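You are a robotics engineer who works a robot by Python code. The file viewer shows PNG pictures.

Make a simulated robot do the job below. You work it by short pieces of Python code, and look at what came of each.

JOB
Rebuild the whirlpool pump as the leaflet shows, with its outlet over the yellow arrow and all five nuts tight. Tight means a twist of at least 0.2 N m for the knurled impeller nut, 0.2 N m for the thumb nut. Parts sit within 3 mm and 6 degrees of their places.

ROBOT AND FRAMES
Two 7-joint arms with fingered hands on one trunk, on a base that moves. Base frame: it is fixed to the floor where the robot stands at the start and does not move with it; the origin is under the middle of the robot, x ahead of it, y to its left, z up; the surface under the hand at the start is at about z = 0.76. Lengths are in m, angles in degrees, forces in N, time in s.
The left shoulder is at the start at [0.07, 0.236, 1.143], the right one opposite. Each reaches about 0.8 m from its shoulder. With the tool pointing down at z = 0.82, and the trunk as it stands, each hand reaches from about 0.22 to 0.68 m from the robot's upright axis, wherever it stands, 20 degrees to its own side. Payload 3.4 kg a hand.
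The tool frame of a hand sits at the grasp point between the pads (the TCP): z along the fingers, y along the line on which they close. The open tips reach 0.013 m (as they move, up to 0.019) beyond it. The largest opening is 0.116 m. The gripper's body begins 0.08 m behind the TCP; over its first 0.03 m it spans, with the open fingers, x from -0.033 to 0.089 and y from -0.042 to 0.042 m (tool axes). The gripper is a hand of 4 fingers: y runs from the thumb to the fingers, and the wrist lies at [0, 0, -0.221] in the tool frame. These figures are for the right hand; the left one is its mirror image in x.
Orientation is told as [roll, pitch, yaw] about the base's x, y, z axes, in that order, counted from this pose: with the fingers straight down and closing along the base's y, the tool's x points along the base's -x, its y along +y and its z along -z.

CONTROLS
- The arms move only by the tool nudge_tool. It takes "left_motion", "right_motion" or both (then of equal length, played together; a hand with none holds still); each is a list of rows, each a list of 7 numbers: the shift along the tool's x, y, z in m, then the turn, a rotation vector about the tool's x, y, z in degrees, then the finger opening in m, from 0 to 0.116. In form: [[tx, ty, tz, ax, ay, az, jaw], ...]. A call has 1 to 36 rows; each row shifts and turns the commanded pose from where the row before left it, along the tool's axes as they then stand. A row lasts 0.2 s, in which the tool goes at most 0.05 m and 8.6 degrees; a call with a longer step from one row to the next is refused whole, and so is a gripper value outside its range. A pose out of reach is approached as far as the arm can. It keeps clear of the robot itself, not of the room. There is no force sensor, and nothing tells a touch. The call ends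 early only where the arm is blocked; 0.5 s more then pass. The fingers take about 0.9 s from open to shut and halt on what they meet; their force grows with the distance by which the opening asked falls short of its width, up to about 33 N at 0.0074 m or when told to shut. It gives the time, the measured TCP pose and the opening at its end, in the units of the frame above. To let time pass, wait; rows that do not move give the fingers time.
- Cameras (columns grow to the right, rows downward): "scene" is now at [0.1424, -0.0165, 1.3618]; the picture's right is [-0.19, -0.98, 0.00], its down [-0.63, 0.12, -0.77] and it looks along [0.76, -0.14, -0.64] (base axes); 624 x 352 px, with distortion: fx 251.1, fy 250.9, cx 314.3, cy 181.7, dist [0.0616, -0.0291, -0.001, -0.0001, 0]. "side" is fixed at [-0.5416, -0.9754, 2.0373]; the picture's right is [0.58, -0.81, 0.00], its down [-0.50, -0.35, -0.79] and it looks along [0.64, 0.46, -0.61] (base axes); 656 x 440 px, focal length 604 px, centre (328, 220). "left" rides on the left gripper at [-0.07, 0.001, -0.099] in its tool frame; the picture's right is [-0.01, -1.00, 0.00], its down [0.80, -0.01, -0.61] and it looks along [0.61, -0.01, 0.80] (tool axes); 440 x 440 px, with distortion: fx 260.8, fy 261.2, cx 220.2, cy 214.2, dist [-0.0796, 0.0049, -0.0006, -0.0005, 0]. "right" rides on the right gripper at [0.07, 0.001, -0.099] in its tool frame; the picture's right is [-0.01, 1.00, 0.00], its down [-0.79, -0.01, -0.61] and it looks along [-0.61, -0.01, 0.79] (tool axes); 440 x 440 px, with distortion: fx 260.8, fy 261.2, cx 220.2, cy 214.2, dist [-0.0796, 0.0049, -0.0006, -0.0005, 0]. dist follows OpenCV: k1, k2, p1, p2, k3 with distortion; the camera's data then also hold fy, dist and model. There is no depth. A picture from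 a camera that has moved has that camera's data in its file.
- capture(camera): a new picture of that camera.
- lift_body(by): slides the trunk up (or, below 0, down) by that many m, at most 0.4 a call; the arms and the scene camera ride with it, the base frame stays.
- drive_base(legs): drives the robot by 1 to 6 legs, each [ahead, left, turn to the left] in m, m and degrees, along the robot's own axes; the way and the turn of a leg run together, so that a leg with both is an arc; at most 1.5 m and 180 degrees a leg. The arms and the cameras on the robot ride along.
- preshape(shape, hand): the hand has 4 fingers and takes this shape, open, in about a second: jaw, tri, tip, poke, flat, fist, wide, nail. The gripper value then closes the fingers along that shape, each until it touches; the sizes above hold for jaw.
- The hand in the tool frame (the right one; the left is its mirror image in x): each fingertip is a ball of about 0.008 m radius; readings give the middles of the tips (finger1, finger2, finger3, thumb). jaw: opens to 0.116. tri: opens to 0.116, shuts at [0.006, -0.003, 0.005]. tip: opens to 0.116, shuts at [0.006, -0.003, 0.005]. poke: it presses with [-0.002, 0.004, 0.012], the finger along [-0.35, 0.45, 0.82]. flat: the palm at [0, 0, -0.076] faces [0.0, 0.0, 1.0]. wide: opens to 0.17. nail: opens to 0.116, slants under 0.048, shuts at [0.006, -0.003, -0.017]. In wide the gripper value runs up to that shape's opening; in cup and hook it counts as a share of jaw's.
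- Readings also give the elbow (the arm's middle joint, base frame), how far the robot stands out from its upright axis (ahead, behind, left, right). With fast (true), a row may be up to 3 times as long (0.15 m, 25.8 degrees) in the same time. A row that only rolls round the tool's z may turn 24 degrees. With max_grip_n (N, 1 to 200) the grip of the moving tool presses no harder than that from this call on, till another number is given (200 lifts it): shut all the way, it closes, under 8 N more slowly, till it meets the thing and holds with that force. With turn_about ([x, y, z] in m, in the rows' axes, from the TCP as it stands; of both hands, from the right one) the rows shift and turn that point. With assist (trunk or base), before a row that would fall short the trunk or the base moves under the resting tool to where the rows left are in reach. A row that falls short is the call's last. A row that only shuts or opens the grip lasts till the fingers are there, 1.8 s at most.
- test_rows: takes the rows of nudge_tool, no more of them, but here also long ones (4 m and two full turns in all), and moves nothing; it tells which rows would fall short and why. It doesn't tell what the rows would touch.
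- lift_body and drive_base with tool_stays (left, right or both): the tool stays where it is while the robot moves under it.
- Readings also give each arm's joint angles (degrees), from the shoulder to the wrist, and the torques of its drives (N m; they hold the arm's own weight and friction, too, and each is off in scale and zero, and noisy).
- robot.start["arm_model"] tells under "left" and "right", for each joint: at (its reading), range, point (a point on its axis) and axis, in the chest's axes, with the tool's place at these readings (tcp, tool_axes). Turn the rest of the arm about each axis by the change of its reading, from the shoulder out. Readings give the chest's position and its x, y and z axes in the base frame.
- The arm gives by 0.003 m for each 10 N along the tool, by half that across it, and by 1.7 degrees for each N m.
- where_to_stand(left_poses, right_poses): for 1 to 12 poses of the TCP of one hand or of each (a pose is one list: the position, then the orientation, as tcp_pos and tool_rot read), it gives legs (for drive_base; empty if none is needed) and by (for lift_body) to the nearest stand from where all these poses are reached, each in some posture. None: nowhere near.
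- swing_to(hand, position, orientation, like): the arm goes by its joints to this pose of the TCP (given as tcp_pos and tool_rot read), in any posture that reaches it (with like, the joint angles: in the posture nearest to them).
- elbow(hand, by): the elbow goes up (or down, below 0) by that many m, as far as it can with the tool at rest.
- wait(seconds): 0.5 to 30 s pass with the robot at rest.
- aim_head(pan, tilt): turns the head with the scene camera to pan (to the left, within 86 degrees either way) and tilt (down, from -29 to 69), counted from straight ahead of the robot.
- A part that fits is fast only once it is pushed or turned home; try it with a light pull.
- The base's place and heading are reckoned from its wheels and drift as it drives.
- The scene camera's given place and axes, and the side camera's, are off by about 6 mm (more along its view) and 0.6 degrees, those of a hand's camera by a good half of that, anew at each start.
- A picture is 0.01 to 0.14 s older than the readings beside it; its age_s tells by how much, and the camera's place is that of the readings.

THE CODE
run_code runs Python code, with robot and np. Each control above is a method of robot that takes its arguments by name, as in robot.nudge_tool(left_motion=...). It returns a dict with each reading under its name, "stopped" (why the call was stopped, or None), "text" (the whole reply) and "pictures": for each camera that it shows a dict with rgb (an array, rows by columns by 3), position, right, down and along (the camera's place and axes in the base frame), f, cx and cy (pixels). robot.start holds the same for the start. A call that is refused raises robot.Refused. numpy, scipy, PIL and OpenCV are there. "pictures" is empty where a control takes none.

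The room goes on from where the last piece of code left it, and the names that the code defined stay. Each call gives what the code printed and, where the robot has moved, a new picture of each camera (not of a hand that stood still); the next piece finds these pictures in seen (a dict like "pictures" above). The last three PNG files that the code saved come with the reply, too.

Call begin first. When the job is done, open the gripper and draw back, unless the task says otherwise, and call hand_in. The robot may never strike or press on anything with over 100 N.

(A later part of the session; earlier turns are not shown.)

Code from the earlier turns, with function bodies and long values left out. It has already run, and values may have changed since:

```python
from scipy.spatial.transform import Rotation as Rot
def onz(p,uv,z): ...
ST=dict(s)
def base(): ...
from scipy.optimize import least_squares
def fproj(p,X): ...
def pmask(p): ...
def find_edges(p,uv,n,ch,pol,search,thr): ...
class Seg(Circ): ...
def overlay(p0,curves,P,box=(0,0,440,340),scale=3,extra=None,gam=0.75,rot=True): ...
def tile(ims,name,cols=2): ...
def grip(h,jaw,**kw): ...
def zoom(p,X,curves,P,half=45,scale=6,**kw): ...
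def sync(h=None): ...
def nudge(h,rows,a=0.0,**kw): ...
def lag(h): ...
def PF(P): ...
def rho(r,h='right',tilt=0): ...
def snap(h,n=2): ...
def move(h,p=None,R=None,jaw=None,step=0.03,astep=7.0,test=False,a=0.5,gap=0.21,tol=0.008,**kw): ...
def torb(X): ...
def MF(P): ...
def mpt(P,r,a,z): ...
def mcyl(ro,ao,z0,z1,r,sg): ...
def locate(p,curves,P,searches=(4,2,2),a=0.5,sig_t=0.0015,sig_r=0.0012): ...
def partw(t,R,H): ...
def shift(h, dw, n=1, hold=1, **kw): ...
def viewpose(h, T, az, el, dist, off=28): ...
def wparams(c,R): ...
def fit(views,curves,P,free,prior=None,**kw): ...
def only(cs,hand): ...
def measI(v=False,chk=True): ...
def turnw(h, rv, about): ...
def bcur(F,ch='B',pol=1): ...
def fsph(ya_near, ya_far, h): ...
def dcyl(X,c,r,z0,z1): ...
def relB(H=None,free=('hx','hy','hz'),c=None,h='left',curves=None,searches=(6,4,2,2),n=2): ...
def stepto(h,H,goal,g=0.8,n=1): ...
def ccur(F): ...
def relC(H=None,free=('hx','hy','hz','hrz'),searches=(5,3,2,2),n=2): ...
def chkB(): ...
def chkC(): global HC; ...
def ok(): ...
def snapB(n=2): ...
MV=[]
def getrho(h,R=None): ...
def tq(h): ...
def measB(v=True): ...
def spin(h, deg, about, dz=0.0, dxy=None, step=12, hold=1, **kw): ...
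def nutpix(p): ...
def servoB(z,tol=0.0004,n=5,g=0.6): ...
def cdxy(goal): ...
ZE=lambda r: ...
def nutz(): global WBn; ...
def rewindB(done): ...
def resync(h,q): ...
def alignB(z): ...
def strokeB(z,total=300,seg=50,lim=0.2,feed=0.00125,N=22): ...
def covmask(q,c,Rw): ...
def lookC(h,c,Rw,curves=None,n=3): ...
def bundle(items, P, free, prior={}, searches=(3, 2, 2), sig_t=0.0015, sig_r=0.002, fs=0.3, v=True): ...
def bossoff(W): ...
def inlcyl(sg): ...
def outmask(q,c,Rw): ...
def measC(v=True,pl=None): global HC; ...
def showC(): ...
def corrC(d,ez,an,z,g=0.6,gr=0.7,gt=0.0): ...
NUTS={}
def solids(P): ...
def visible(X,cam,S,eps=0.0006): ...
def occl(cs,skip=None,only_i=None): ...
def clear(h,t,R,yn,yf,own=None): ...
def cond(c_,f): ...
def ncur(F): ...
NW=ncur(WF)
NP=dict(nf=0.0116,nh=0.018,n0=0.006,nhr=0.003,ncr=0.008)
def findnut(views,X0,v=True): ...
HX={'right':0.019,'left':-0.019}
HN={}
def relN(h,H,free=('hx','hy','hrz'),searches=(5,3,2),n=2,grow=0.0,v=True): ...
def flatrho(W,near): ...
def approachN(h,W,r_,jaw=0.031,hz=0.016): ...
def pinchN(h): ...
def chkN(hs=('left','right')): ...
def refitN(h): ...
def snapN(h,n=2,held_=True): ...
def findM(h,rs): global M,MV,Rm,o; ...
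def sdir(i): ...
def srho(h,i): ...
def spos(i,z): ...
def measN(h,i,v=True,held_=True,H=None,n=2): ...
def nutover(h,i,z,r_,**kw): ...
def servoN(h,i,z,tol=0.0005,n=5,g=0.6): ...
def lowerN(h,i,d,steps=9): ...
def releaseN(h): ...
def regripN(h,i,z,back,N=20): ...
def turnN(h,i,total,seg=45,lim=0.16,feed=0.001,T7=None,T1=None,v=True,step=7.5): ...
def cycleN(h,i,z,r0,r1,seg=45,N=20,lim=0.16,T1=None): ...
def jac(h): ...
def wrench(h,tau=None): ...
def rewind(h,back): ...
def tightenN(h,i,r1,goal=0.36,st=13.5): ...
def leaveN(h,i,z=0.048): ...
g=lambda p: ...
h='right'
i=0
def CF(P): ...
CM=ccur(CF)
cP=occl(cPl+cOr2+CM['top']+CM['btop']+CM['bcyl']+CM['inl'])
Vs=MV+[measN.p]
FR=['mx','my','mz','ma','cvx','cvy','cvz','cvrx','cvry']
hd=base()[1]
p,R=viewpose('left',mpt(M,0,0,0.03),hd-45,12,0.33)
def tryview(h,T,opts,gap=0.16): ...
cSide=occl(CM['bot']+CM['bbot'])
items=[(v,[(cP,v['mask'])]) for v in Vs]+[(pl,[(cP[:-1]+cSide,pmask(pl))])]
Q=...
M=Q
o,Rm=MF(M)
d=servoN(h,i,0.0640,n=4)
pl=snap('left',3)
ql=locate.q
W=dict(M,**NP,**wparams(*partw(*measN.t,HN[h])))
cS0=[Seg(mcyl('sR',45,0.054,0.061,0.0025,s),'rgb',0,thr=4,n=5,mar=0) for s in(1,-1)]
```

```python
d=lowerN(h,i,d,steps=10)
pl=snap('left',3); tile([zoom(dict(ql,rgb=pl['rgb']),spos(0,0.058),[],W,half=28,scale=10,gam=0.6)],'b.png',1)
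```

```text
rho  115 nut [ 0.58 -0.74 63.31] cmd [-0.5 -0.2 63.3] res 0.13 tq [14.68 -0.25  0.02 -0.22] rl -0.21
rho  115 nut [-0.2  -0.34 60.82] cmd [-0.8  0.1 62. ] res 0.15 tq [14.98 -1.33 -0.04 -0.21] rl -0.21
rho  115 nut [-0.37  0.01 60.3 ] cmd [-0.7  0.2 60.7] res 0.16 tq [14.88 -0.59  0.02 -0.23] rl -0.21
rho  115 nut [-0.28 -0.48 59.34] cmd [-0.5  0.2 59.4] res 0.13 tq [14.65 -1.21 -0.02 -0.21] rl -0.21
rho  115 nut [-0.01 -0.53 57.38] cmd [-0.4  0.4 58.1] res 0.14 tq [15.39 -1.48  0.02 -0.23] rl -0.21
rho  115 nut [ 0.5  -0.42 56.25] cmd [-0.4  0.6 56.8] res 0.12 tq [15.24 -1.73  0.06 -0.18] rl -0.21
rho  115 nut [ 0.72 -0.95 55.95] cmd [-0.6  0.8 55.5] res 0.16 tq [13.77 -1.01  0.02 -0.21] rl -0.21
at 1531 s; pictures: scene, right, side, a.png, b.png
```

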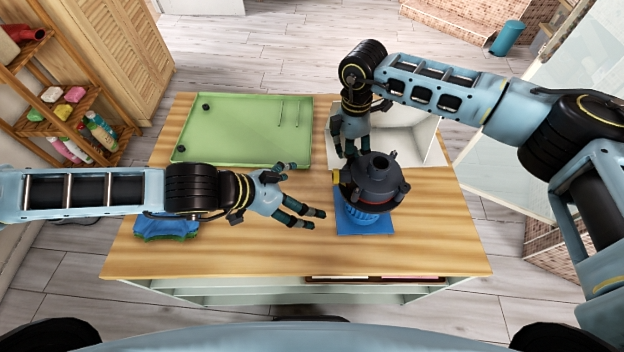

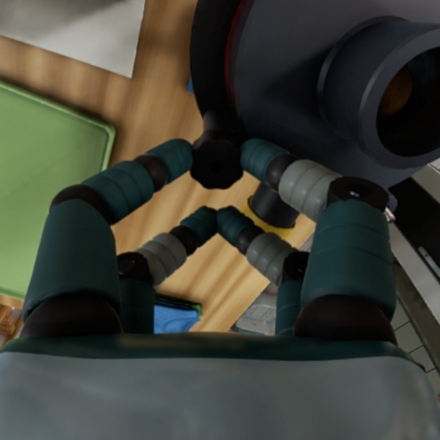

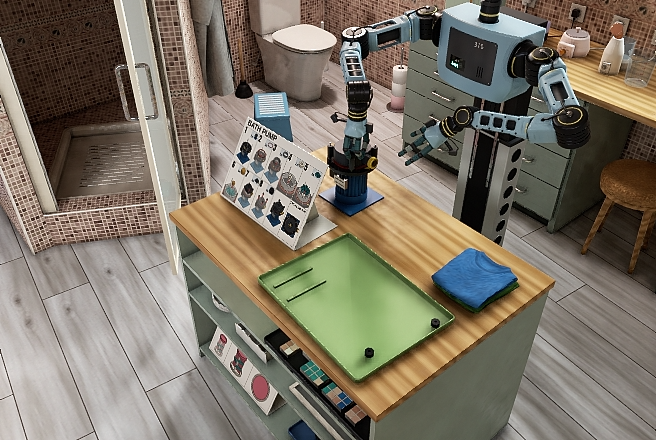

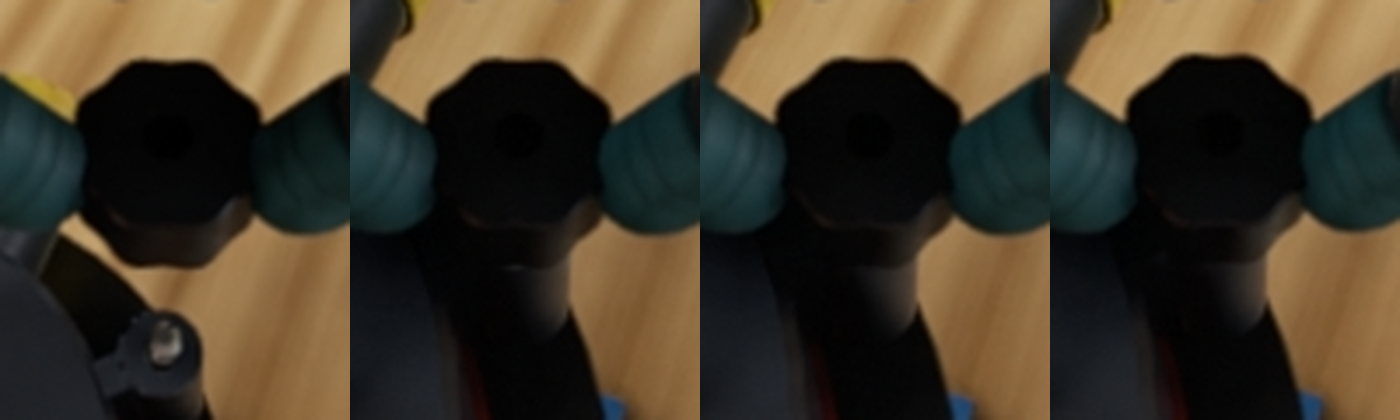

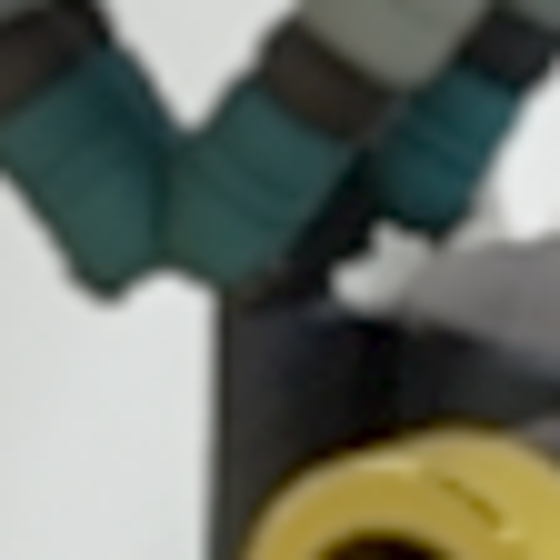

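```python
shift(h,[0,0,0.0006]); releaseN(h); NUTS[0]=0.055; sync(h); shift(h,[0,0,0.075],n=6); sync(h)
p=snap(h,2); a=overlay(p,[],M,box=(120,20,320,220),scale=3,gam=0.6)
i=2; r0=srho(h,i)+67.5; r1=r0-135; print(r0,r1)
HN[h]=dict(HN[h],hx=0.019,hy=0.0006,hz=0.016,hrx=0.,hry=0.)
R=rho(r0); print(move(h,spos(i,0.05)-R@PF(HN[h])[0],R,test=True))
nutover(h,i,0.125,r1,step=0.02); nutover(h,i,0.075,r1,step=0.015); d=measN(h,i)
q=dict(measN.q,mask=measN.p['mask0'])
def seeN(h,i,z,q=None):
    q=q or dict(measN.q,mask=measN.p['mask0']); t,R=measN.t
    W=dict(NP,**wparams(spos(i,z),partw(t,R,dict(HN[h],hrz=0.0))[1])); a0=W['wrz']; best=None
    for da in(-18,-9,0,9,18):
        try: Q=fit([q],NW['far']+NW['hole'],dict(W,wrz=a0+np.radians(da)),['wz','wrz'],searches=(3,2,2),verbose=False); s=(np.abs(np.concatenate(fit.r))<0.5).sum()
        except Exception: continue
        if best is None or s>best[0]: best=(s,Q)
    W=best[1]; seeN.W=W; seeN.q=q; seeN.n=best[0]
    return W['wz']-M['mz'],(np.degrees(W['wrz']-a0)+22.5)%45-22.5
print(seeN(h,i,0.0483),seeN.n)
tile([a,zoom(seeN.q,spos(i,0.066),NW['far']+NW['hole']+cP,dict(M,**seeN.W),half=75,scale=4,gam=0.55)],'a.png',2)
```

```text
295.3501078254749 160.35010782547488
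right hand would fall short: row 23, 24, 25, 26 (row 23: joint 6, 7 at its end (1 is at the shoulder); short by 0.003 m and 3.0 degrees; another posture of the arm reaches the last pose; with assist the robot looks for a place from which the rows are in reach) gap 0.179
Traceback (most recent call last):
  File "code173", line 7, in <module>
    nutover(h,i,0.125,r1,step=0.02); nutover(h,i,0.075,r1,step=0.015); d=measN(h,i)
    ~~~~~~~^^^^^^^^^^^^^^^^^^^^^^^^
  File "code158", line 14, in nutover
    R=rho(r_,h); t=spos(i,z)-R@PF(HN[h])[0]; return move(h,t,R,a=0,gap=0.18,**kw)
                                                    ~~~~^^^^^^^^^^^^^^^^^^^^^^^^^
  File "code46", line 19, in move
    assert g>=min(gap,handgap(h,p0,Ra,p0,Ra)-0.001),'hands too close %.3f'%g
           ^^^^^^^^^^^^^^^^^^^^^^^^^^^^^^^^^^^^^^^^
AssertionError: hands too close 0.177
at 1536 s; pictures: scene, right, side
```

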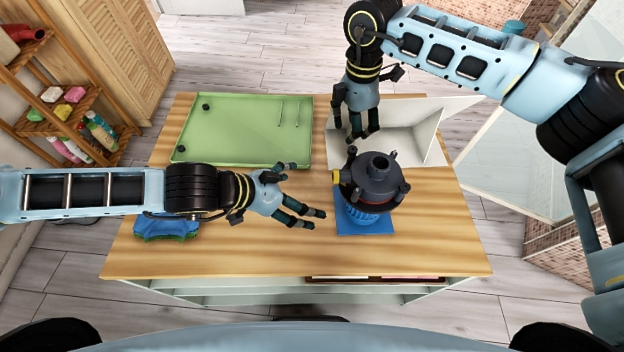

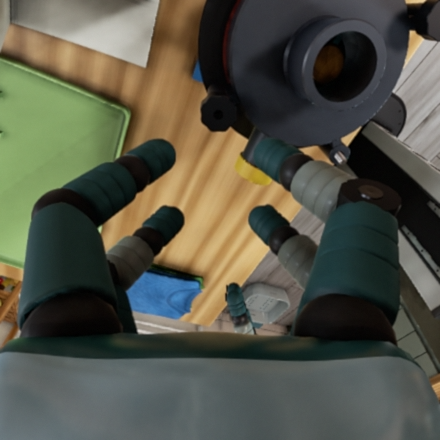

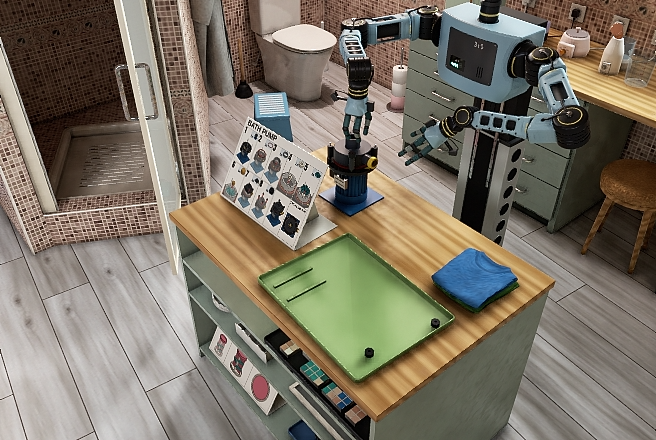

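```python
def nutover(h,i,z,r_,**kw):
    R=rho(r_,h); t=spos(i,z)-R@PF(HN[h])[0]; return move(h,t,R,a=0,gap=0.16,**kw)
def seeN(h,i,z,q=None):
    q=q or dict(measN.q,mask=measN.p['mask0']); t,R=measN.t
    W=dict(NP,**wparams(spos(i,z),partw(t,R,dict(HN[h],hrz=0.0))[1])); a0=W['wrz']; best=None
    for da in(-18,-9,0,9,18):
        try: Q=fit([q],NW['far']+NW['hole'],dict(W,wrz=a0+np.radians(da)),['wz','wrz'],searches=(3,2,2),verbose=False); s=(np.abs(np.concatenate(fit.r))<0.5).sum()
        except Exception: continue
        if best is None or s>best[0]: best=(s,Q)
    W=best[1]; seeN.W=W; seeN.q=q; seeN.n=best[0]
    return W['wz']-M['mz'],(np.degrees(W['wrz']-a0)+22.5)%45-22.5
nutover(h,i,0.125,r1,step=0.02); nutover(h,i,0.075,r1,step=0.015); d=measN(h,i)
print(robot.test_rows(right_motion=[[0,0,0,0,0,-140,0.034]])['text'][:200], ST['right_joint angles'])
print(seeN(h,i,0.0483),seeN.n)
tile([zoom(seeN.q,spos(i,0.066),NW['far']+NW['hole']+cP,dict(M,**seeN.W),half=100,scale=4,gam=0.55)],'a.png',1)
```

```text
rho  160 nut [-1.39 -0.25 73.96] cmd [-0.  0. 75.] res 0.17 tq [11.23 -0.01  0.06 -0.22] rl -0.05
every row is in reach
right fingertips at the last pose, as now bent (base frame): [[0.968, -0.013, 1.005], [0.956, 0.023, 1.005], [1.003, 0.039, 1.005], [1.016, 0.003, 1.005]] [79.7, 60.6, -88.2, 121.2, -98.1, 86.1, -9.6]
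(np.float64(0.05040182289279471), np.float64(-0.8026772138736078)) 16
at 1540 s; pictures: scene, right, side, a.png
```

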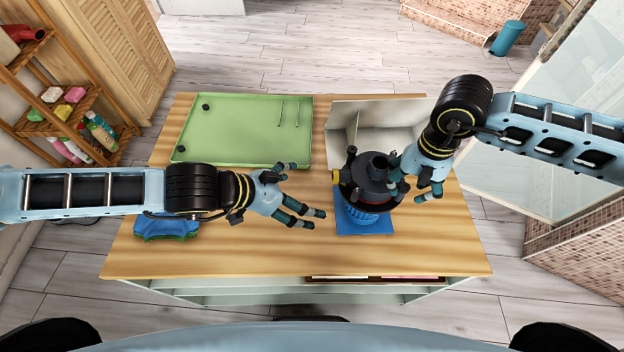

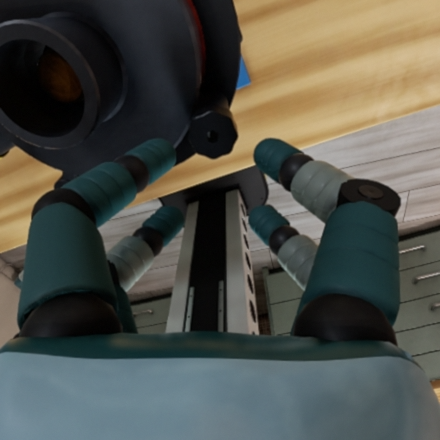

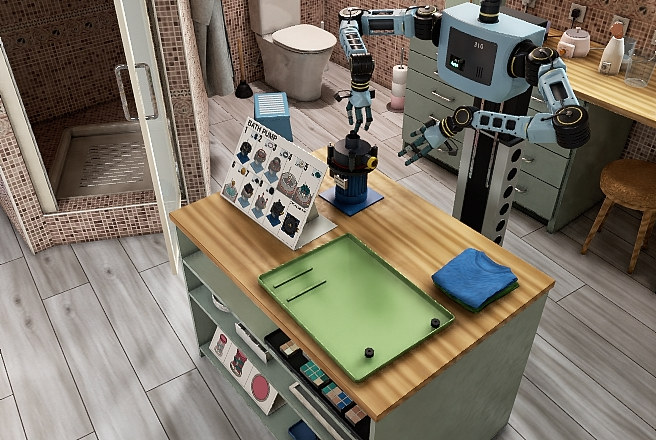

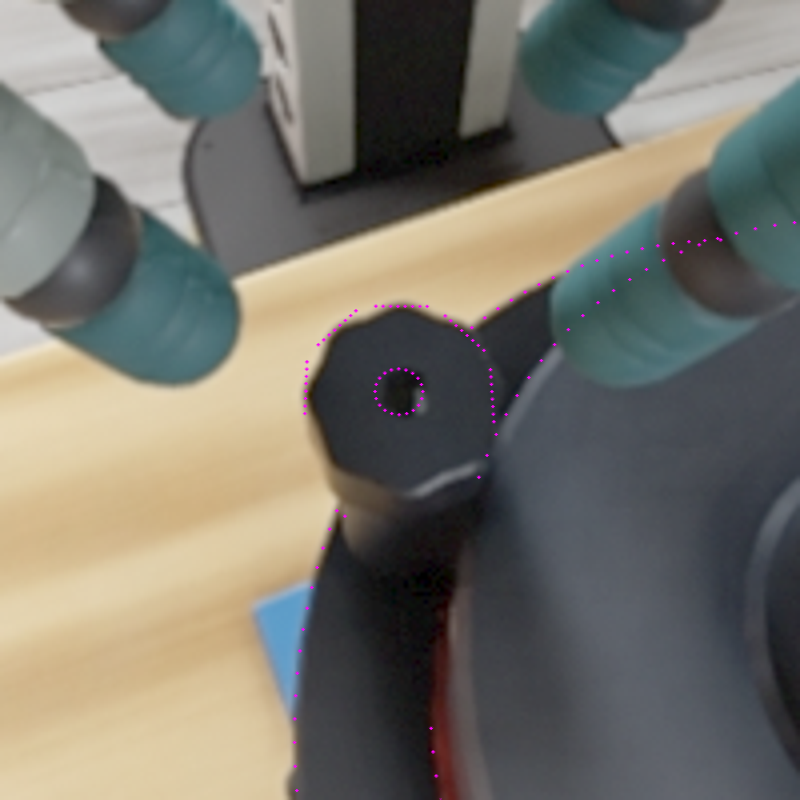

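```python
def seeN(h,i,z,q=None):
    q=q or dict(measN.q,mask=measN.p['mask0']); t,R=measN.t; c=spos(i,z+0.018)
    aw=np.arctan2(*(c-q['position'])[1::-1]); th=aw+np.radians(np.linspace(-100,100,81)); e_=np.c_[np.cos(th),np.sin(th),0*th]
    uv=fproj(q,c+e_*0.012); n=fproj(q,c+e_*0.013)-uv; n/=np.linalg.norm(n,axis=1)[:,None]
    pt,ok_=find_edges(q,uv,n,'lum',1,4,9); ok_&=~q['mask'][np.clip(uv[:,1].astype(int),0,439),np.clip(uv[:,0].astype(int),0,439)]
    X=np.array([onz(q,u,c[2]) for u in pt[ok_]])-c; r=np.linalg.norm(X[:,:2],axis=1); a=np.arctan2(X[:,1],X[:,0])
    A=np.c_[np.ones(len(a)),np.cos(8*a),np.sin(8*a),np.cos(a-aw),np.sin(a-aw)]
    f=lambda x:np.r_[A@x-r*1e3,(x[0]-11.75)*2,x[3:]*0.1]; x=least_squares(f,[11.75,0,0,0,0],loss='soft_l1',f_scale=0.15).x
    flat=np.degrees(np.arctan2(x[2],x[1]))/8+22.5; yaw=np.degrees(np.arctan2(R[1,0],R[0,0]))
    D=c-q['position']; zn=z+x[3]*1e-3*abs(D[2])/np.linalg.norm(D[:2])
    seeN.W=dict(NP,**wparams(spos(i,zn),Rot.from_euler('z',flat,degrees=True).as_matrix())); seeN.q=q; seeN.n=int(ok_.sum()); seeN.amp=np.hypot(x[1],x[2]); seeN.x=x
    return zn,(flat-yaw+22.5)%45-22.5
print(seeN(h,i,0.0483),seeN.n,seeN.amp,seeN.x)
tile([zoom(seeN.q,spos(i,0.066),NW['far']+NW['hole'],dict(M,**seeN.W),half=40,scale=7,gam=0.55)],'a.png',1)
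```

```text
(np.float64(0.04908617881922966), np.float64(18.74175053781076)) 60 0.4403964104151581 [12.3408  0.0729  0.4343  0.3008 -0.9216]
at 1540 s; pictures: a.png
```

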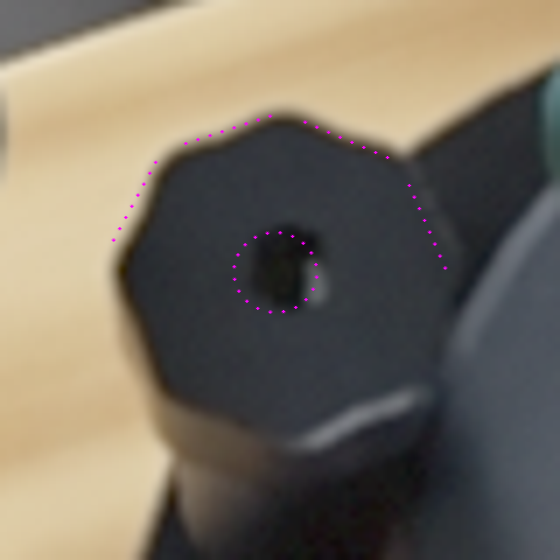

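```python
def seeN(h,i,z,q=None):
    q=q or dict(measN.q,mask=measN.p['mask0']); t,R=measN.t; c=spos(i,z+0.018)
    aw=np.arctan2(*(c-q['position'])[1::-1]); th=aw+np.radians(np.linspace(-100,100,81)); e_=np.c_[np.cos(th),np.sin(th),0*th]
    uv=fproj(q,c+e_*0.012); n=fproj(q,c+e_*0.013)-uv; n/=np.linalg.norm(n,axis=1)[:,None]
    pt,ok_=find_edges(q,uv,n,'lum',1,5,9); ok_&=~q['mask'][np.clip(uv[:,1].astype(int),0,439),np.clip(uv[:,0].astype(int),0,439)]
    seeN.n=int(ok_.sum()); seeN.q=q
    if seeN.n<18: seeN.amp=0; seeN.c=spos(i,z); seeN.W=dict(NP,**wparams(spos(i,z),Rm)); return z,0.0
    X=np.array([onz(q,u,c[2]) for u in pt[ok_]])-c; r=np.linalg.norm(X[:,:2],axis=1); a=np.arctan2(X[:,1],X[:,0])
    A=np.c_[np.ones(len(a)),np.cos(8*a),np.sin(8*a),np.cos(a-aw),np.sin(a-aw)]
    f=lambda x:np.r_[A@x-r*1e3,(x[0]-12.1)*2,x[3:]*0.1]; x=least_squares(f,[12.1,0,0,0,0],loss='soft_l1',f_scale=0.15).x
    flat=np.degrees(np.arctan2(x[2],x[1]))/8+22.5; yaw=np.degrees(np.arctan2(R[1,0],R[0,0]))
    D=c-q['position']; zn=z+x[3]*1e-3*abs(D[2])/np.linalg.norm(D[:2])
    seeN.c=spos(i,z)+1e-3*(x[3]*np.array([np.cos(aw),np.sin(aw),0])+x[4]*np.array([-np.sin(aw),np.cos(aw),0]))
    seeN.W=dict(NP,**wparams(seeN.c,Rot.from_euler('z',flat,degrees=True).as_matrix())); seeN.amp=np.hypot(x[1],x[2]); seeN.x=x
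    return zn,(flat-yaw+22.5)%45-22.5
def nominal(h): HN[h]=dict(HN[h],hx=HX[h],hy=0.0006,hz=0.016,hrx=0.,hry=0.,hrz=0.)
def gripN(h,i,z,N=33,slack=7):
    # open hand round (or just over) the nut: line up with the flats, centre, close
    nominal(h); ab=[HX[h],0.0006,0.005]; mid=srho(h,i)
    d=measN(h,i,v=False); zn,da=seeN(h,i,z); r_=getrho(h)
    if abs(r_+da-mid)>67.5+slack: da-=45*np.sign(r_+da-mid)
    if abs(da)>4 and seeN.amp>0.2: spin(h,-da,ab,step=6)
    for k in range(6):
        d=measN(h,i,v=False); zn,da=seeN(h,i,z); t,R=measN.t; e=seeN.c-partw(t,R,HN[h])[0]; et=R.T@e
        if abs(et[0])<0.0009 and abs(et[1])<0.0015 and abs(et[2])<0.0012: break
        if k<5: shift(h,e*[0.7,0.7,0.85],n=int(abs(e[2])/0.005)+1)
    x=R.T@(seeN.c-t); HN[h]=dict(HN[h],hx=x[0],hy=x[1],hz=x[2])
    grip(h,0.0,max_grip_n=N); nudge(h,[[0,0,0,0,0,0,0]])
    print('grip nut',i,'rho %.0f'%getrho(h),'z seen %.1f'%(zn*1e3),'flats %.0f (%.2f,%d)'%(da,seeN.amp,seeN.n),'in hand',np.round(x*1e3,1),end=' ')
    return zn
def turnF(h,i,rend,st=22.5,goal=9,v=False):
    ab=[HN[h]['hx'],HN[h]['hy'],0.005]; tot=getrho(h)-rend; n=max(1,int(round(abs(tot)/st))); s=tot/n; w=wrench(h); tr=[]; fm=0; done=0
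    for k in range(n):
        dF=np.clip(-w[:3]*[1e-4,1e-4,1.7e-4],-0.0006,0.0006)
        r=spin(h,s,ab,step=7.5 if st>20 else 4.5,dxy=dF[:2],dz=-dF[2]+0.001*s/360); assert not r.get('stopped'); w=wrench(h); tr.append(round(float(-w[5]),2)); done+=s; fm=max(fm,np.abs(w[:3]).max())
        if v: print('\n  rho %.0f'%getrho(h),'force',np.round(w[:3],1),'twist %.2f'%-w[5],'J7',tq(h)[6],'rl',lag(h)[1][2],end='')
        if tr[-1]>goal and (len(tr)<2 or tr[-2]>goal-0.07 or tr[-1]>goal+0.08): break
    print(' turned %.0f'%done,'twist',tr,'max force %.1f'%fm); turnF.tr=tr; turnF.p=snap(h,1); return done
def sidefit(h='left',show_=False):
    global M
    pl=snap(h,3); Q=bundle([(pl,[(cP[:-1]+cSide,pmask(pl))])],M,['cvz','cvrx','cvry'],prior={'cvz':(M['cvz'],0.002),'cvrx':(M['cvrx'],0.02),'cvry':(M['cvry'],0.02)},searches=(4,3,2),sig_t=0.001,sig_r=0.003,v=False)
    print('cover z %.1f'%(Q['cvz']*1e3),'tilt',np.round(np.degrees([Q['cvrx'],Q['cvry']]),2)); sidefit.Q=Q
    return zoom(bundle.q[0],mpt(M,0,0,0.04),cP+cSide if show_ else [],Q,half=85,scale=4.2,gam=0.6)
# idle torques along the arc, above the nut
rewind(h,135); spin(h,135,[0.019,0.0006,0.005],step=8.4)
nutover(h,i,0.058,r1+10,step=0.008)
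zn=gripN(h,i,0.0483); done=turnF(h,i,r0,v=True); a=sidefit()
tile([a,overlay(turnF.p,[],M,box=(130,70,300,240),scale=4.2,gam=0.6)],'a.png',2)
```

```text
grip nut 2 rho 181 z seen 48.1 flats 1 (0.46,79) in hand [18.6  1.3 15.8] 
  rho 203 force [-0.4  2.1  2.1] twist -0.29 J7 -0.49 rl -0.56
  rho 226 force [ 1.  -0.3  2.5] twist -0.12 J7 -0.37 rl -0.45
  rho 249 force [4.6 2.2 0.7] twist -0.14 J7 -0.42 rl -0.04
  rho 272 force [0.7 3.3 0. ] twist -0.17 J7 -0.41 rl 0.07
  rho 295 force [1.  2.4 0. ] twist -0.01 J7 -0.28 rl 0.08 turned -114 twist [-0.29, -0.12, -0.14, -0.17, -0.01] max force 4.6
cover z 8.5 tilt [ 1.9 -2.4]
at 1564 s; pictures: scene, right, side, a.png
```

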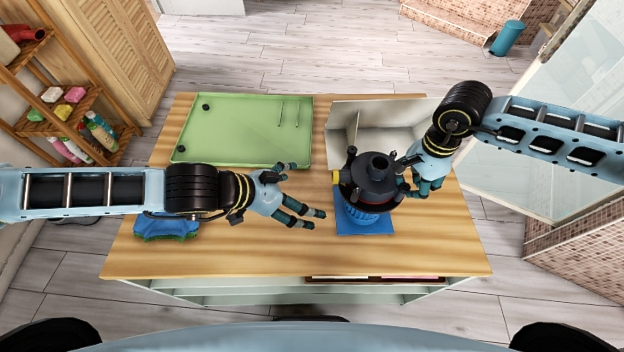

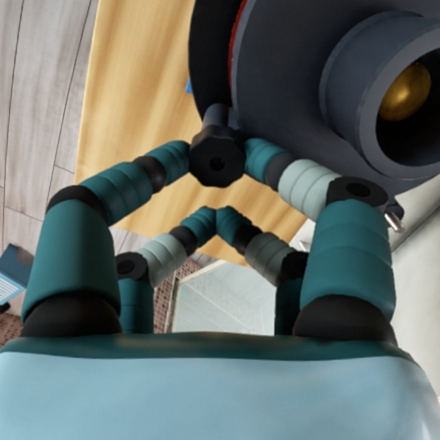

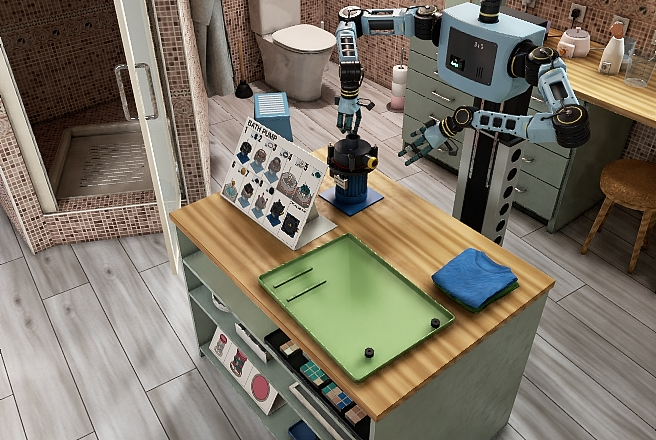

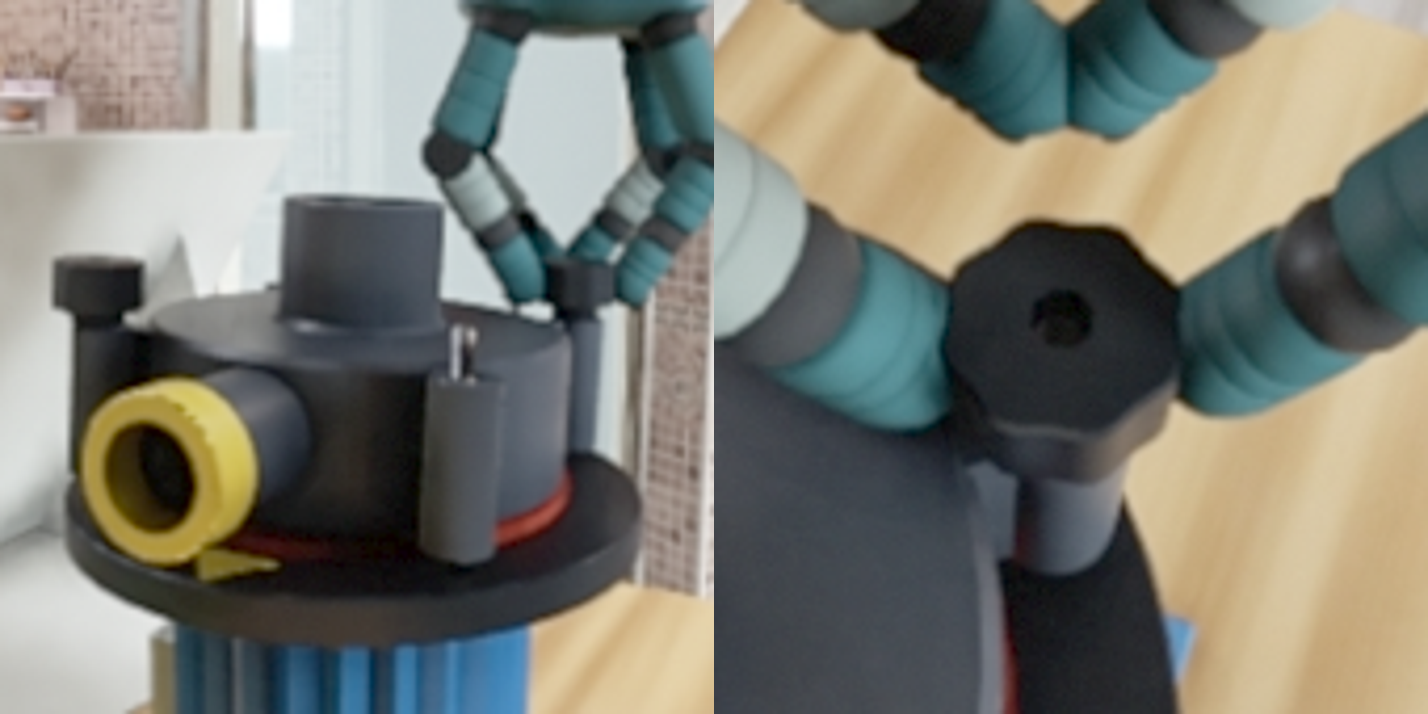

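```python
ims=[]; z=0.0485
for k in range(2):
    releaseN(h); rewind(h,r1-getrho(h)); zn=gripN(h,i,z,N=22); done=turnF(h,i,r0,st=34); z-=0.001*done/360; ims.append(sidefit())
tile(ims,'a.png',2)
```

```text
grip nut 2 rho 155 z seen 48.2 flats -0 (0.45,62) in hand [18.6  0.7 16. ]  turned -140 twist [-0.13, -0.04, -0.05, -0.01] max force 3.0
cover z 6.2 tilt [-0.71 -0.59]
grip nut 2 rho 161 z seen 48.2 flats -3 (0.42,59) in hand [19.2  1.2 15.2]  turned -135 twist [-0.1, -0.05, -0.07, -0.05] max force 3.8
cover z 6.2 tilt [-0.72 -0.64]
at 1598 s; pictures: scene, side, a.png
```

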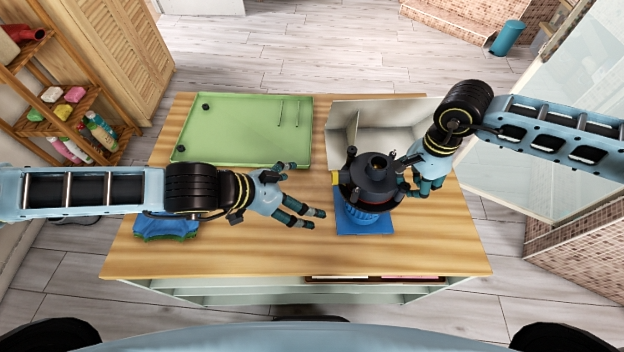

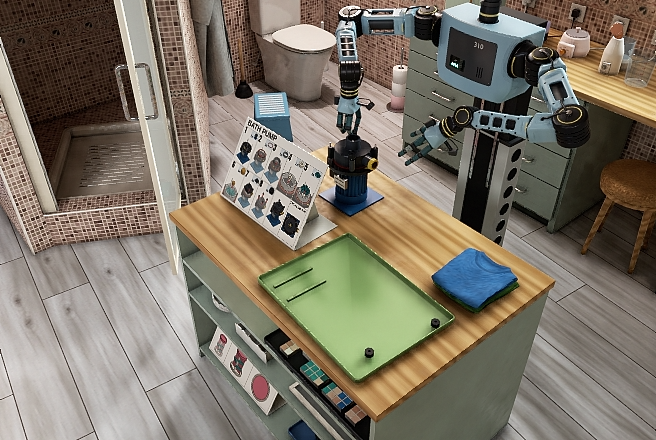

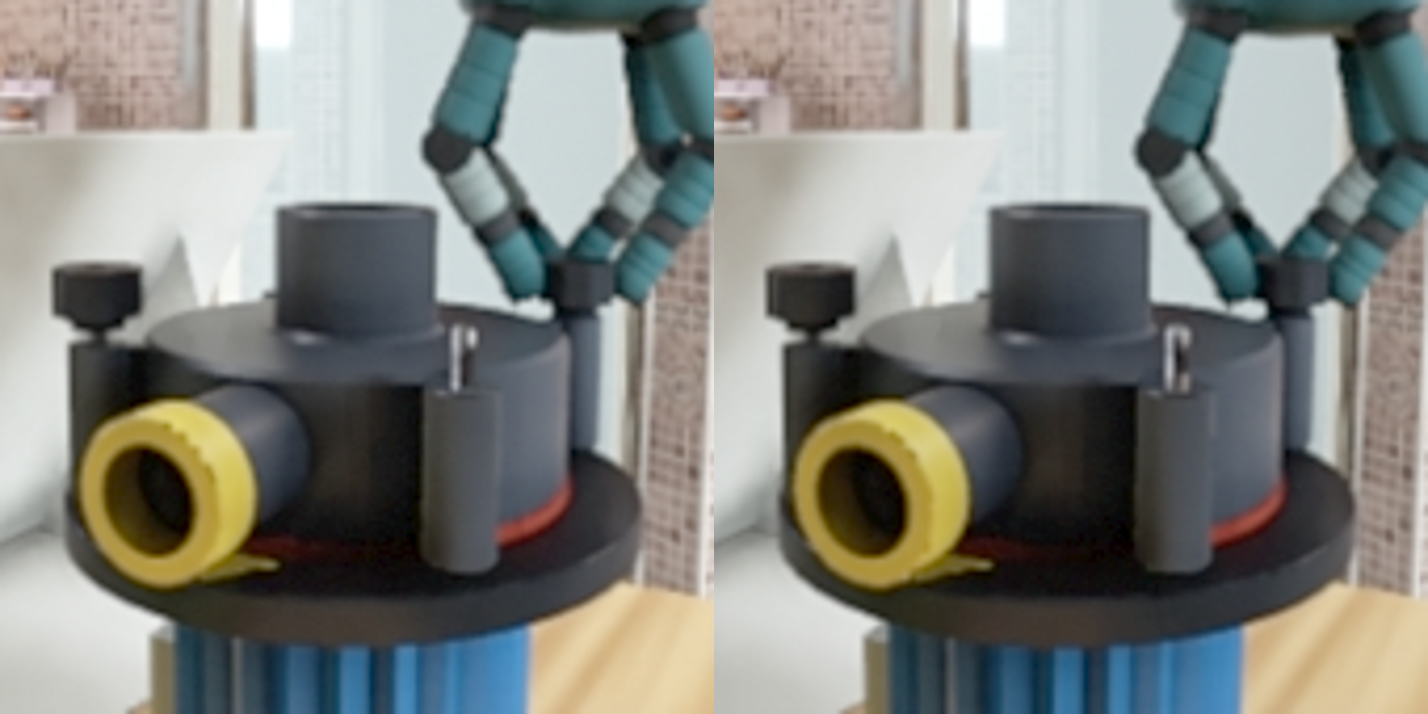

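```python
releaseN(h); NUTS[2]=0.0494; NUTS[0]=0.0532; sync(h); shift(h,[0,0,0.08],n=6); sync(h); nominal(h)
def refitM(h,rs,side=None):
    global M,o,Rm,MV
    MV=[]
    for r_ in rs:
        R=rho(r_,h); r_now=getrho(h)
        if abs(r_-r_now)>150: spin(h,(r_now-r_)/2,[0,0,0],step=16)
        move(h,mpt(M,0,0,0.15)-R@[HX[h]*1.0,0,0],R,step=0.02,gap=0.16); MV.append(snap(h,3))
    items=[(v,[(cP,pmask(v))]) for v in MV]
    if side: pl=snap(side,3); items.append((pl,[(cP[:-1]+cSide,pmask(pl))]))
    M0=dict(M,cvz=0.006,cvrx=0.,cvry=0.)
    M=bundle(items,M0,FR,prior={'mz':(0.9214,0.0005),'ma':(M['ma'],0.01),'cvx':(0,0.0007),'cvy':(0,0.0007),'cvz':(0.006,0.002),'cvrx':(0.0,0.02),'cvry':(0.0,0.02)},searches=(5,3,2,2),sig_t=0.001,sig_r=0.003); o,Rm=MF(M)
    print({k:round(float(M[k]),4) for k in FR})
    tile([overlay(q,cP,M,box=(90,0,350,230),scale=2.6) for q in bundle.q[:2]],'a.png',2)
refitM('right',(200,115),'left')
i=0; r0=srho(h,i)+67.5; r1=r0-135
nutover(h,i,0.125,r1+67,step=0.02); nutover(h,i,0.125,r1); nutover(h,i,0.082,r1,step=0.015); rewind(h,135); print(ST['right_joint angles'])
nutover(h,i,0.063,r0,step=0.008); d=measN(h,i); print(seeN(h,i,0.0532),seeN.n,seeN.amp)
tile([zoom(seeN.q,spos(i,0.07),NW['far']+NW['hole'],dict(M,**seeN.W),half=60,scale=5,gam=0.55)],'b.png',1)
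```

```text
n 557 med 0.14 sd [1.   0.98 0.75 2.4  0.12 0.16 0.15 2.69 2.11]
{'mx': 0.9075, 'my': -0.0216, 'mz': 0.9211, 'ma': 2.9889, 'cvx': -0.0002, 'cvy': 0.0008, 'cvz': 0.0066, 'cvrx': -0.0051, 'cvry': -0.0042}
[84.3, 24.7, -91.5, 82.1, -94.8, 85.5, 32.1]
rho  115 nut [-0.68 -1.58 63.89] cmd [ 0. -0. 63.] res 0.07 tq [14.98 -1.59  0.   -0.24] rl 0.15
(np.float64(0.05306010177074515), np.float64(-0.23899065560013355)) 70 0.43661225062535175
at 1623 s; pictures: scene, right, side, a.png, b.png
```

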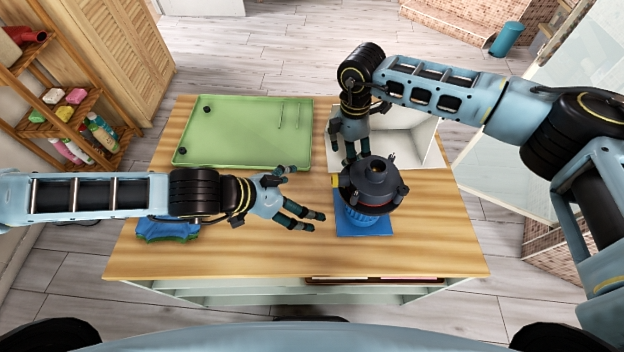

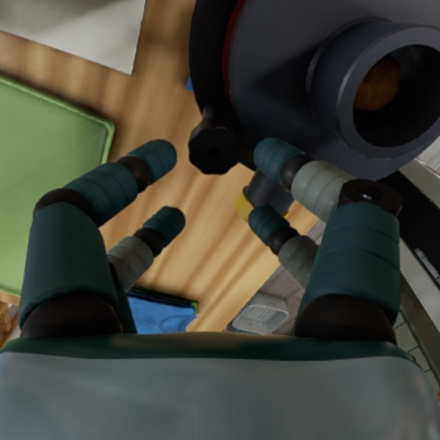

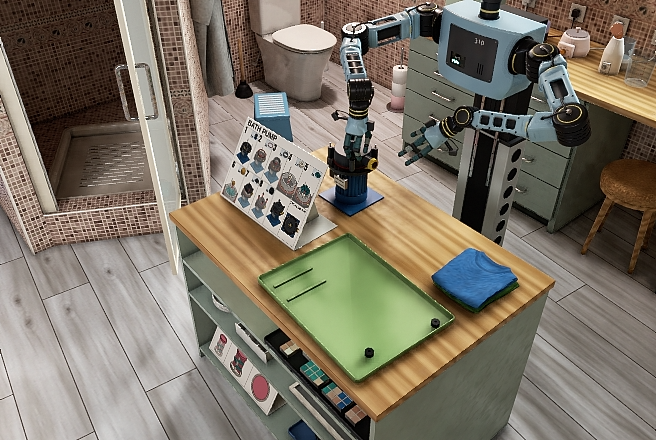

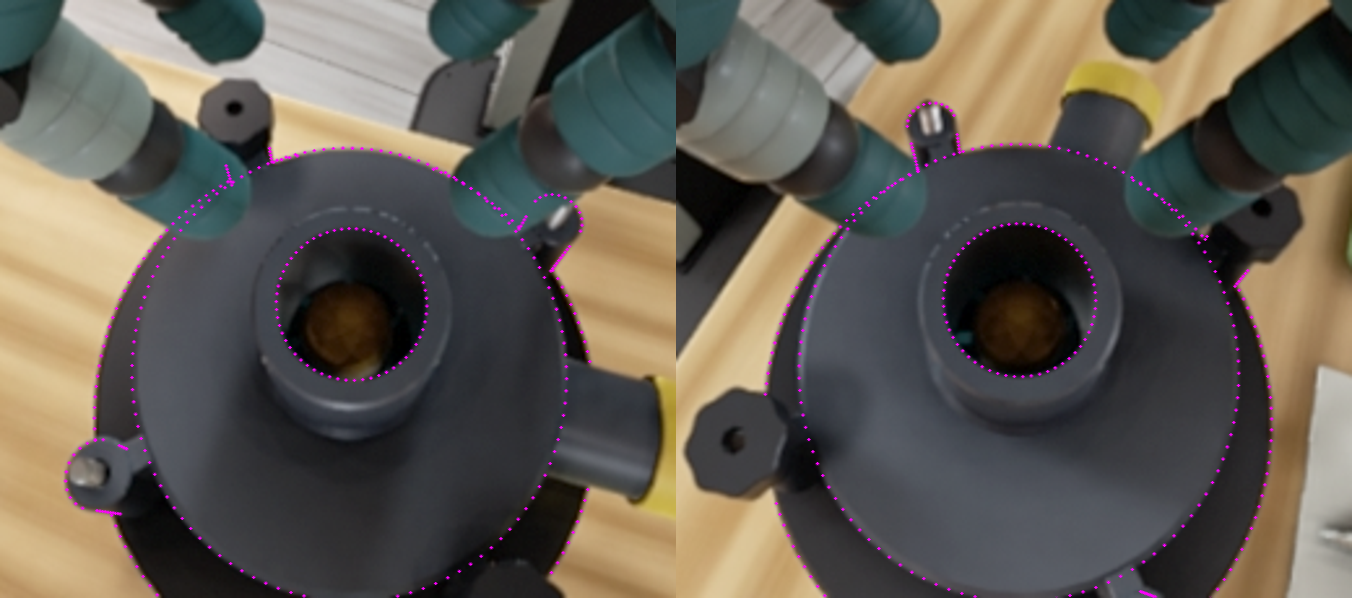

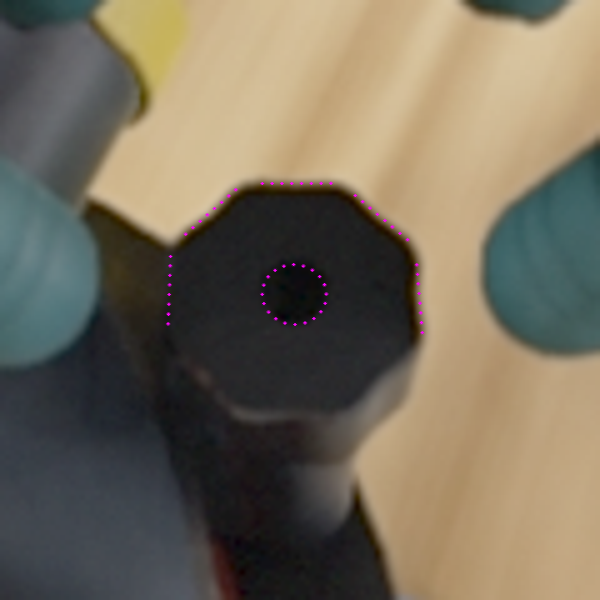

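```python
def turnF(h,i,rend,st=22.5,goal=9,v=False,press=0.0):
    ab=[HN[h]['hx'],HN[h]['hy'],0.005]; tot=getrho(h)-rend; n=max(1,int(round(abs(tot)/st))); s=tot/n; w=wrench(h); tr=[]; fm=0; done=0
    for k in range(n):
        dF=np.clip(-(w[:3]+[0,0,press])*[1e-4,1e-4,1.7e-4],-0.0006,0.0006)
        r=spin(h,s,ab,step=7.5 if st>20 else 4.5,dxy=dF[:2],dz=-dF[2]+0.001*s/360); assert not r.get('stopped'); w=wrench(h); tr.append(round(float(-w[5]),2)); done+=s; fm=max(fm,np.abs(w[:3]).max())
        if v: print('\n  rho %.0f'%getrho(h),'force',np.round(w[:3],1),'twist %.2f'%-w[5],'J7',tq(h)[6],'rl',lag(h)[1][2],end='')
        if tr[-1]>goal and (len(tr)<2 or tr[-2]>goal-0.07 or tr[-1]>goal+0.08): break
    print(' turned %.0f'%done,'twist',tr,'max force %.1f'%fm); turnF.tr=tr; turnF.p=snap(h,1); return done
def pulltest(h,i):
    d0=measN(h,i,v=False); shift(h,[0,0,0.0032],n=2); d1=measN(h,i,v=False); w=wrench(h); print('pull: rose %.1f mm, force'%((d1[2]-d0[2])*1e3),np.round(w[:3],1)); shift(h,[0,0,-0.002]); return w[2]
zn=gripN(h,i,0.0532,N=20); shift(h,[0,0,-0.0013]); print(np.round(wrench(h),2))
TOT={0:0,2:1220}
TOT[0]+=turnF(h,i,r1,st=34,v=True,press=4); f=pulltest(h,i)
tile([sidefit(),overlay(turnF.p,[],M,box=(130,70,300,240),scale=4.2,gam=0.6)],'a.png',2)
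```

```text
grip nut 0 rho 116 z seen 52.9 flats -0 (0.45,71) in hand [18.6  1.4 16.7] [-1.82 -1.21 -1.92  0.14 -0.   -0.05]

  rho 82 force [-0.8 -2.1  0.6] twist 0.02 J7 -0.22 rl 0.26
  rho 48 force [-1.4 -1.4 -2.1] twist -0.02 J7 -0.24 rl -0.02
  rho 14 force [-0.2 -2.3 -4.1] twist 0.04 J7 -0.16 rl 0.09
  rho -20 force [ 1.2  0.2 -4.4] twist 0.11 J7 -0.15 rl 0.0 turned 135 twist [0.02, -0.02, 0.04, 0.11] max force 4.4
pull: rose 0.8 mm, force [2.8 1.7 4.4]
cover z 6.5 tilt [-0.46 -0.17]
at 1634 s; pictures: scene, right, side, a.png
```

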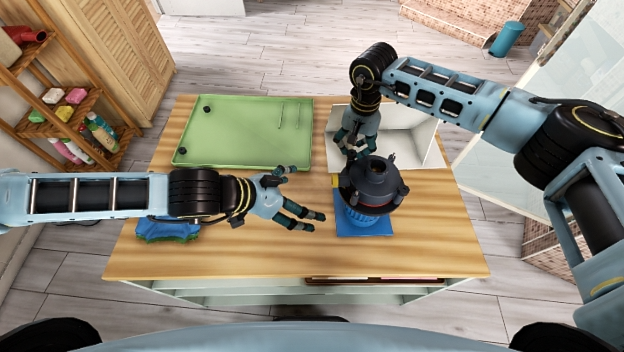

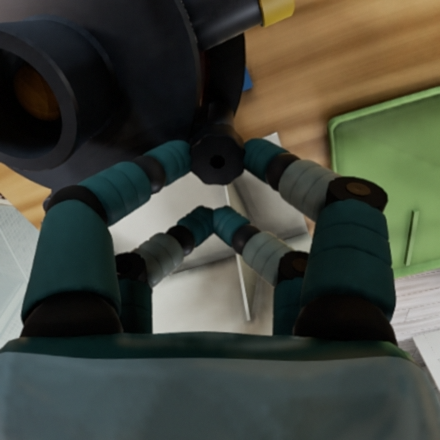

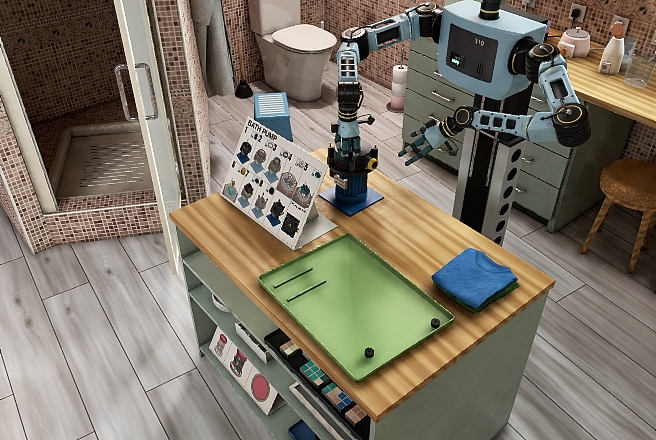

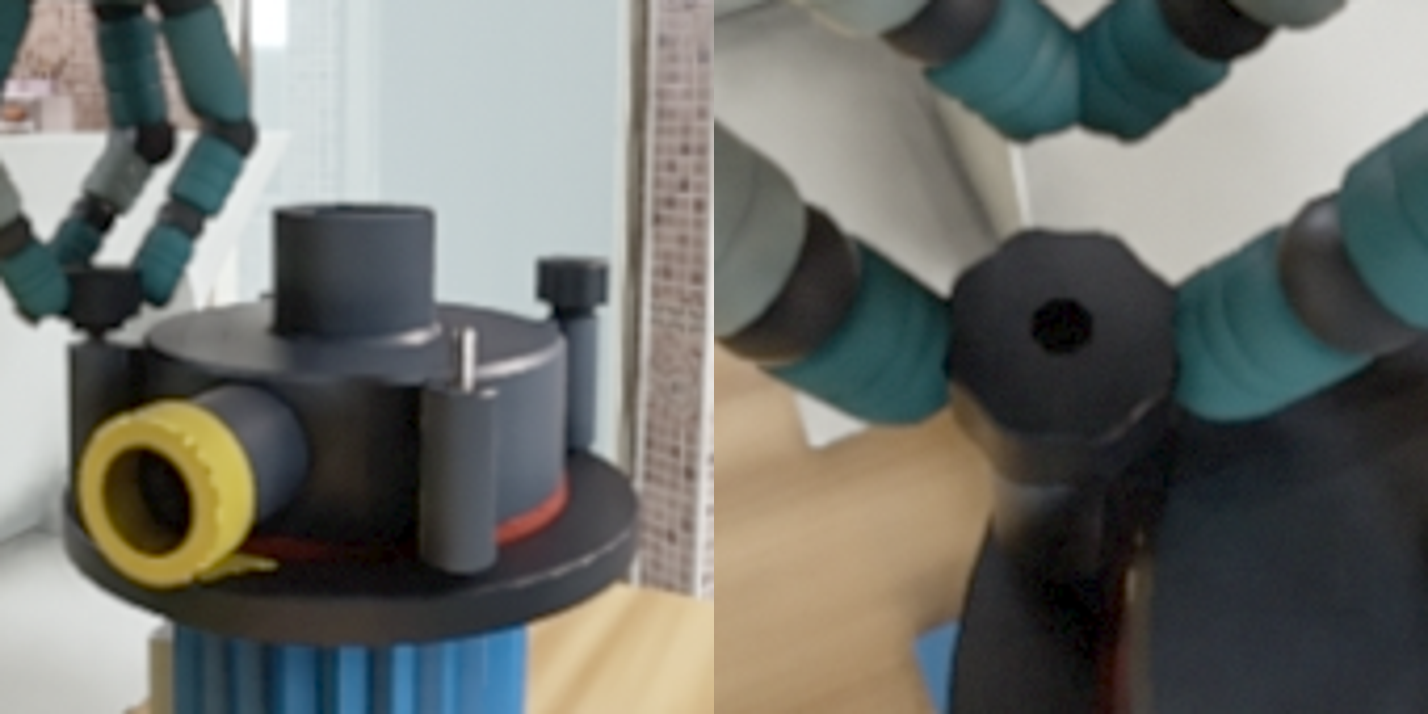

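```python
def rundown(h,i,upto,goal=0.16,N=20,z0=0.0530):
    r0=srho(h,i)+67.5; r1=r0-135
    while TOT[i]<upto-25:
        z=z0-0.001*TOT[i]/360
        releaseN(h); rewind(h,r0-getrho(h)); zn=gripN(h,i,z,N=N)
        TOT[i]+=turnF(h,i,max(r1,getrho(h)-(upto-TOT[i])),st=34,goal=goal); NUTS[i]=z0-0.001*TOT[i]/360
        if turnF.tr[-1]>goal: print('torque rises'); break
    print('total',round(TOT[i]))
rundown(h,i,1220)
tile([sidefit(),overlay(turnF.p,[],M,box=(130,70,300,240),scale=4.2,gam=0.6)],'a.png',2)
```

```text
grip nut 0 rho 115 z seen 52.4 flats -3 (0.45,71) in hand [19.5  1.3 15.8]  turned 135 twist [0.04, 0.09, 0.1, 0.03] max force 3.2
grip nut 0 rho 110 z seen 51.9 flats 0 (0.44,76) in hand [19.5  0.8 14.9]  turned 130 twist [0.06, 0.08, -0.01, 0.01] max force 4.2
grip nut 0 rho 115 z seen 51.7 flats 1 (0.44,70) in hand [19.7  1.5 16. ]  turned 135 twist [0.07, 0.08, 0.06, 0.07] max force 3.6
grip nut 0 rho 115 z seen 51.3 flats 2 (0.44,72) in hand [18.3  1.2 15.4]  turned 135 twist [-0.03, 0.06, 0.02, 0.05] max force 3.8
grip nut 0 rho 115 z seen 50.9 flats 1 (0.44,71) in hand [18.7  0.2 15.8]  turned 135 twist [0.1, 0.1, 0.12, 0.14] max force 3.8
grip nut 0 rho 122 z seen 51.2 flats 1 (0.45,66) in hand [19.5  0.  15.5]  turned 142 twist [0.05, 0.04, 0.02, 0.11] max force 2.7
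grip nut 0 rho 115 z seen 50.3 flats 3 (0.44,71) in hand [19.5  0.1 15.2]  turned 135 twist [0.03, 0.02, 0.04, 0.03] max force 3.6
grip nut 0 rho 115 z seen 49.8 flats 3 (0.43,72) in hand [19.1 -0.1 15.4]  turned 135 twist [0.0, 0.03, 0.08, 0.12] max force 3.4
total 1217
cover z 6.4 tilt [-0.34 -0.15]
at 1773 s; pictures: scene, right, side, a.png
```

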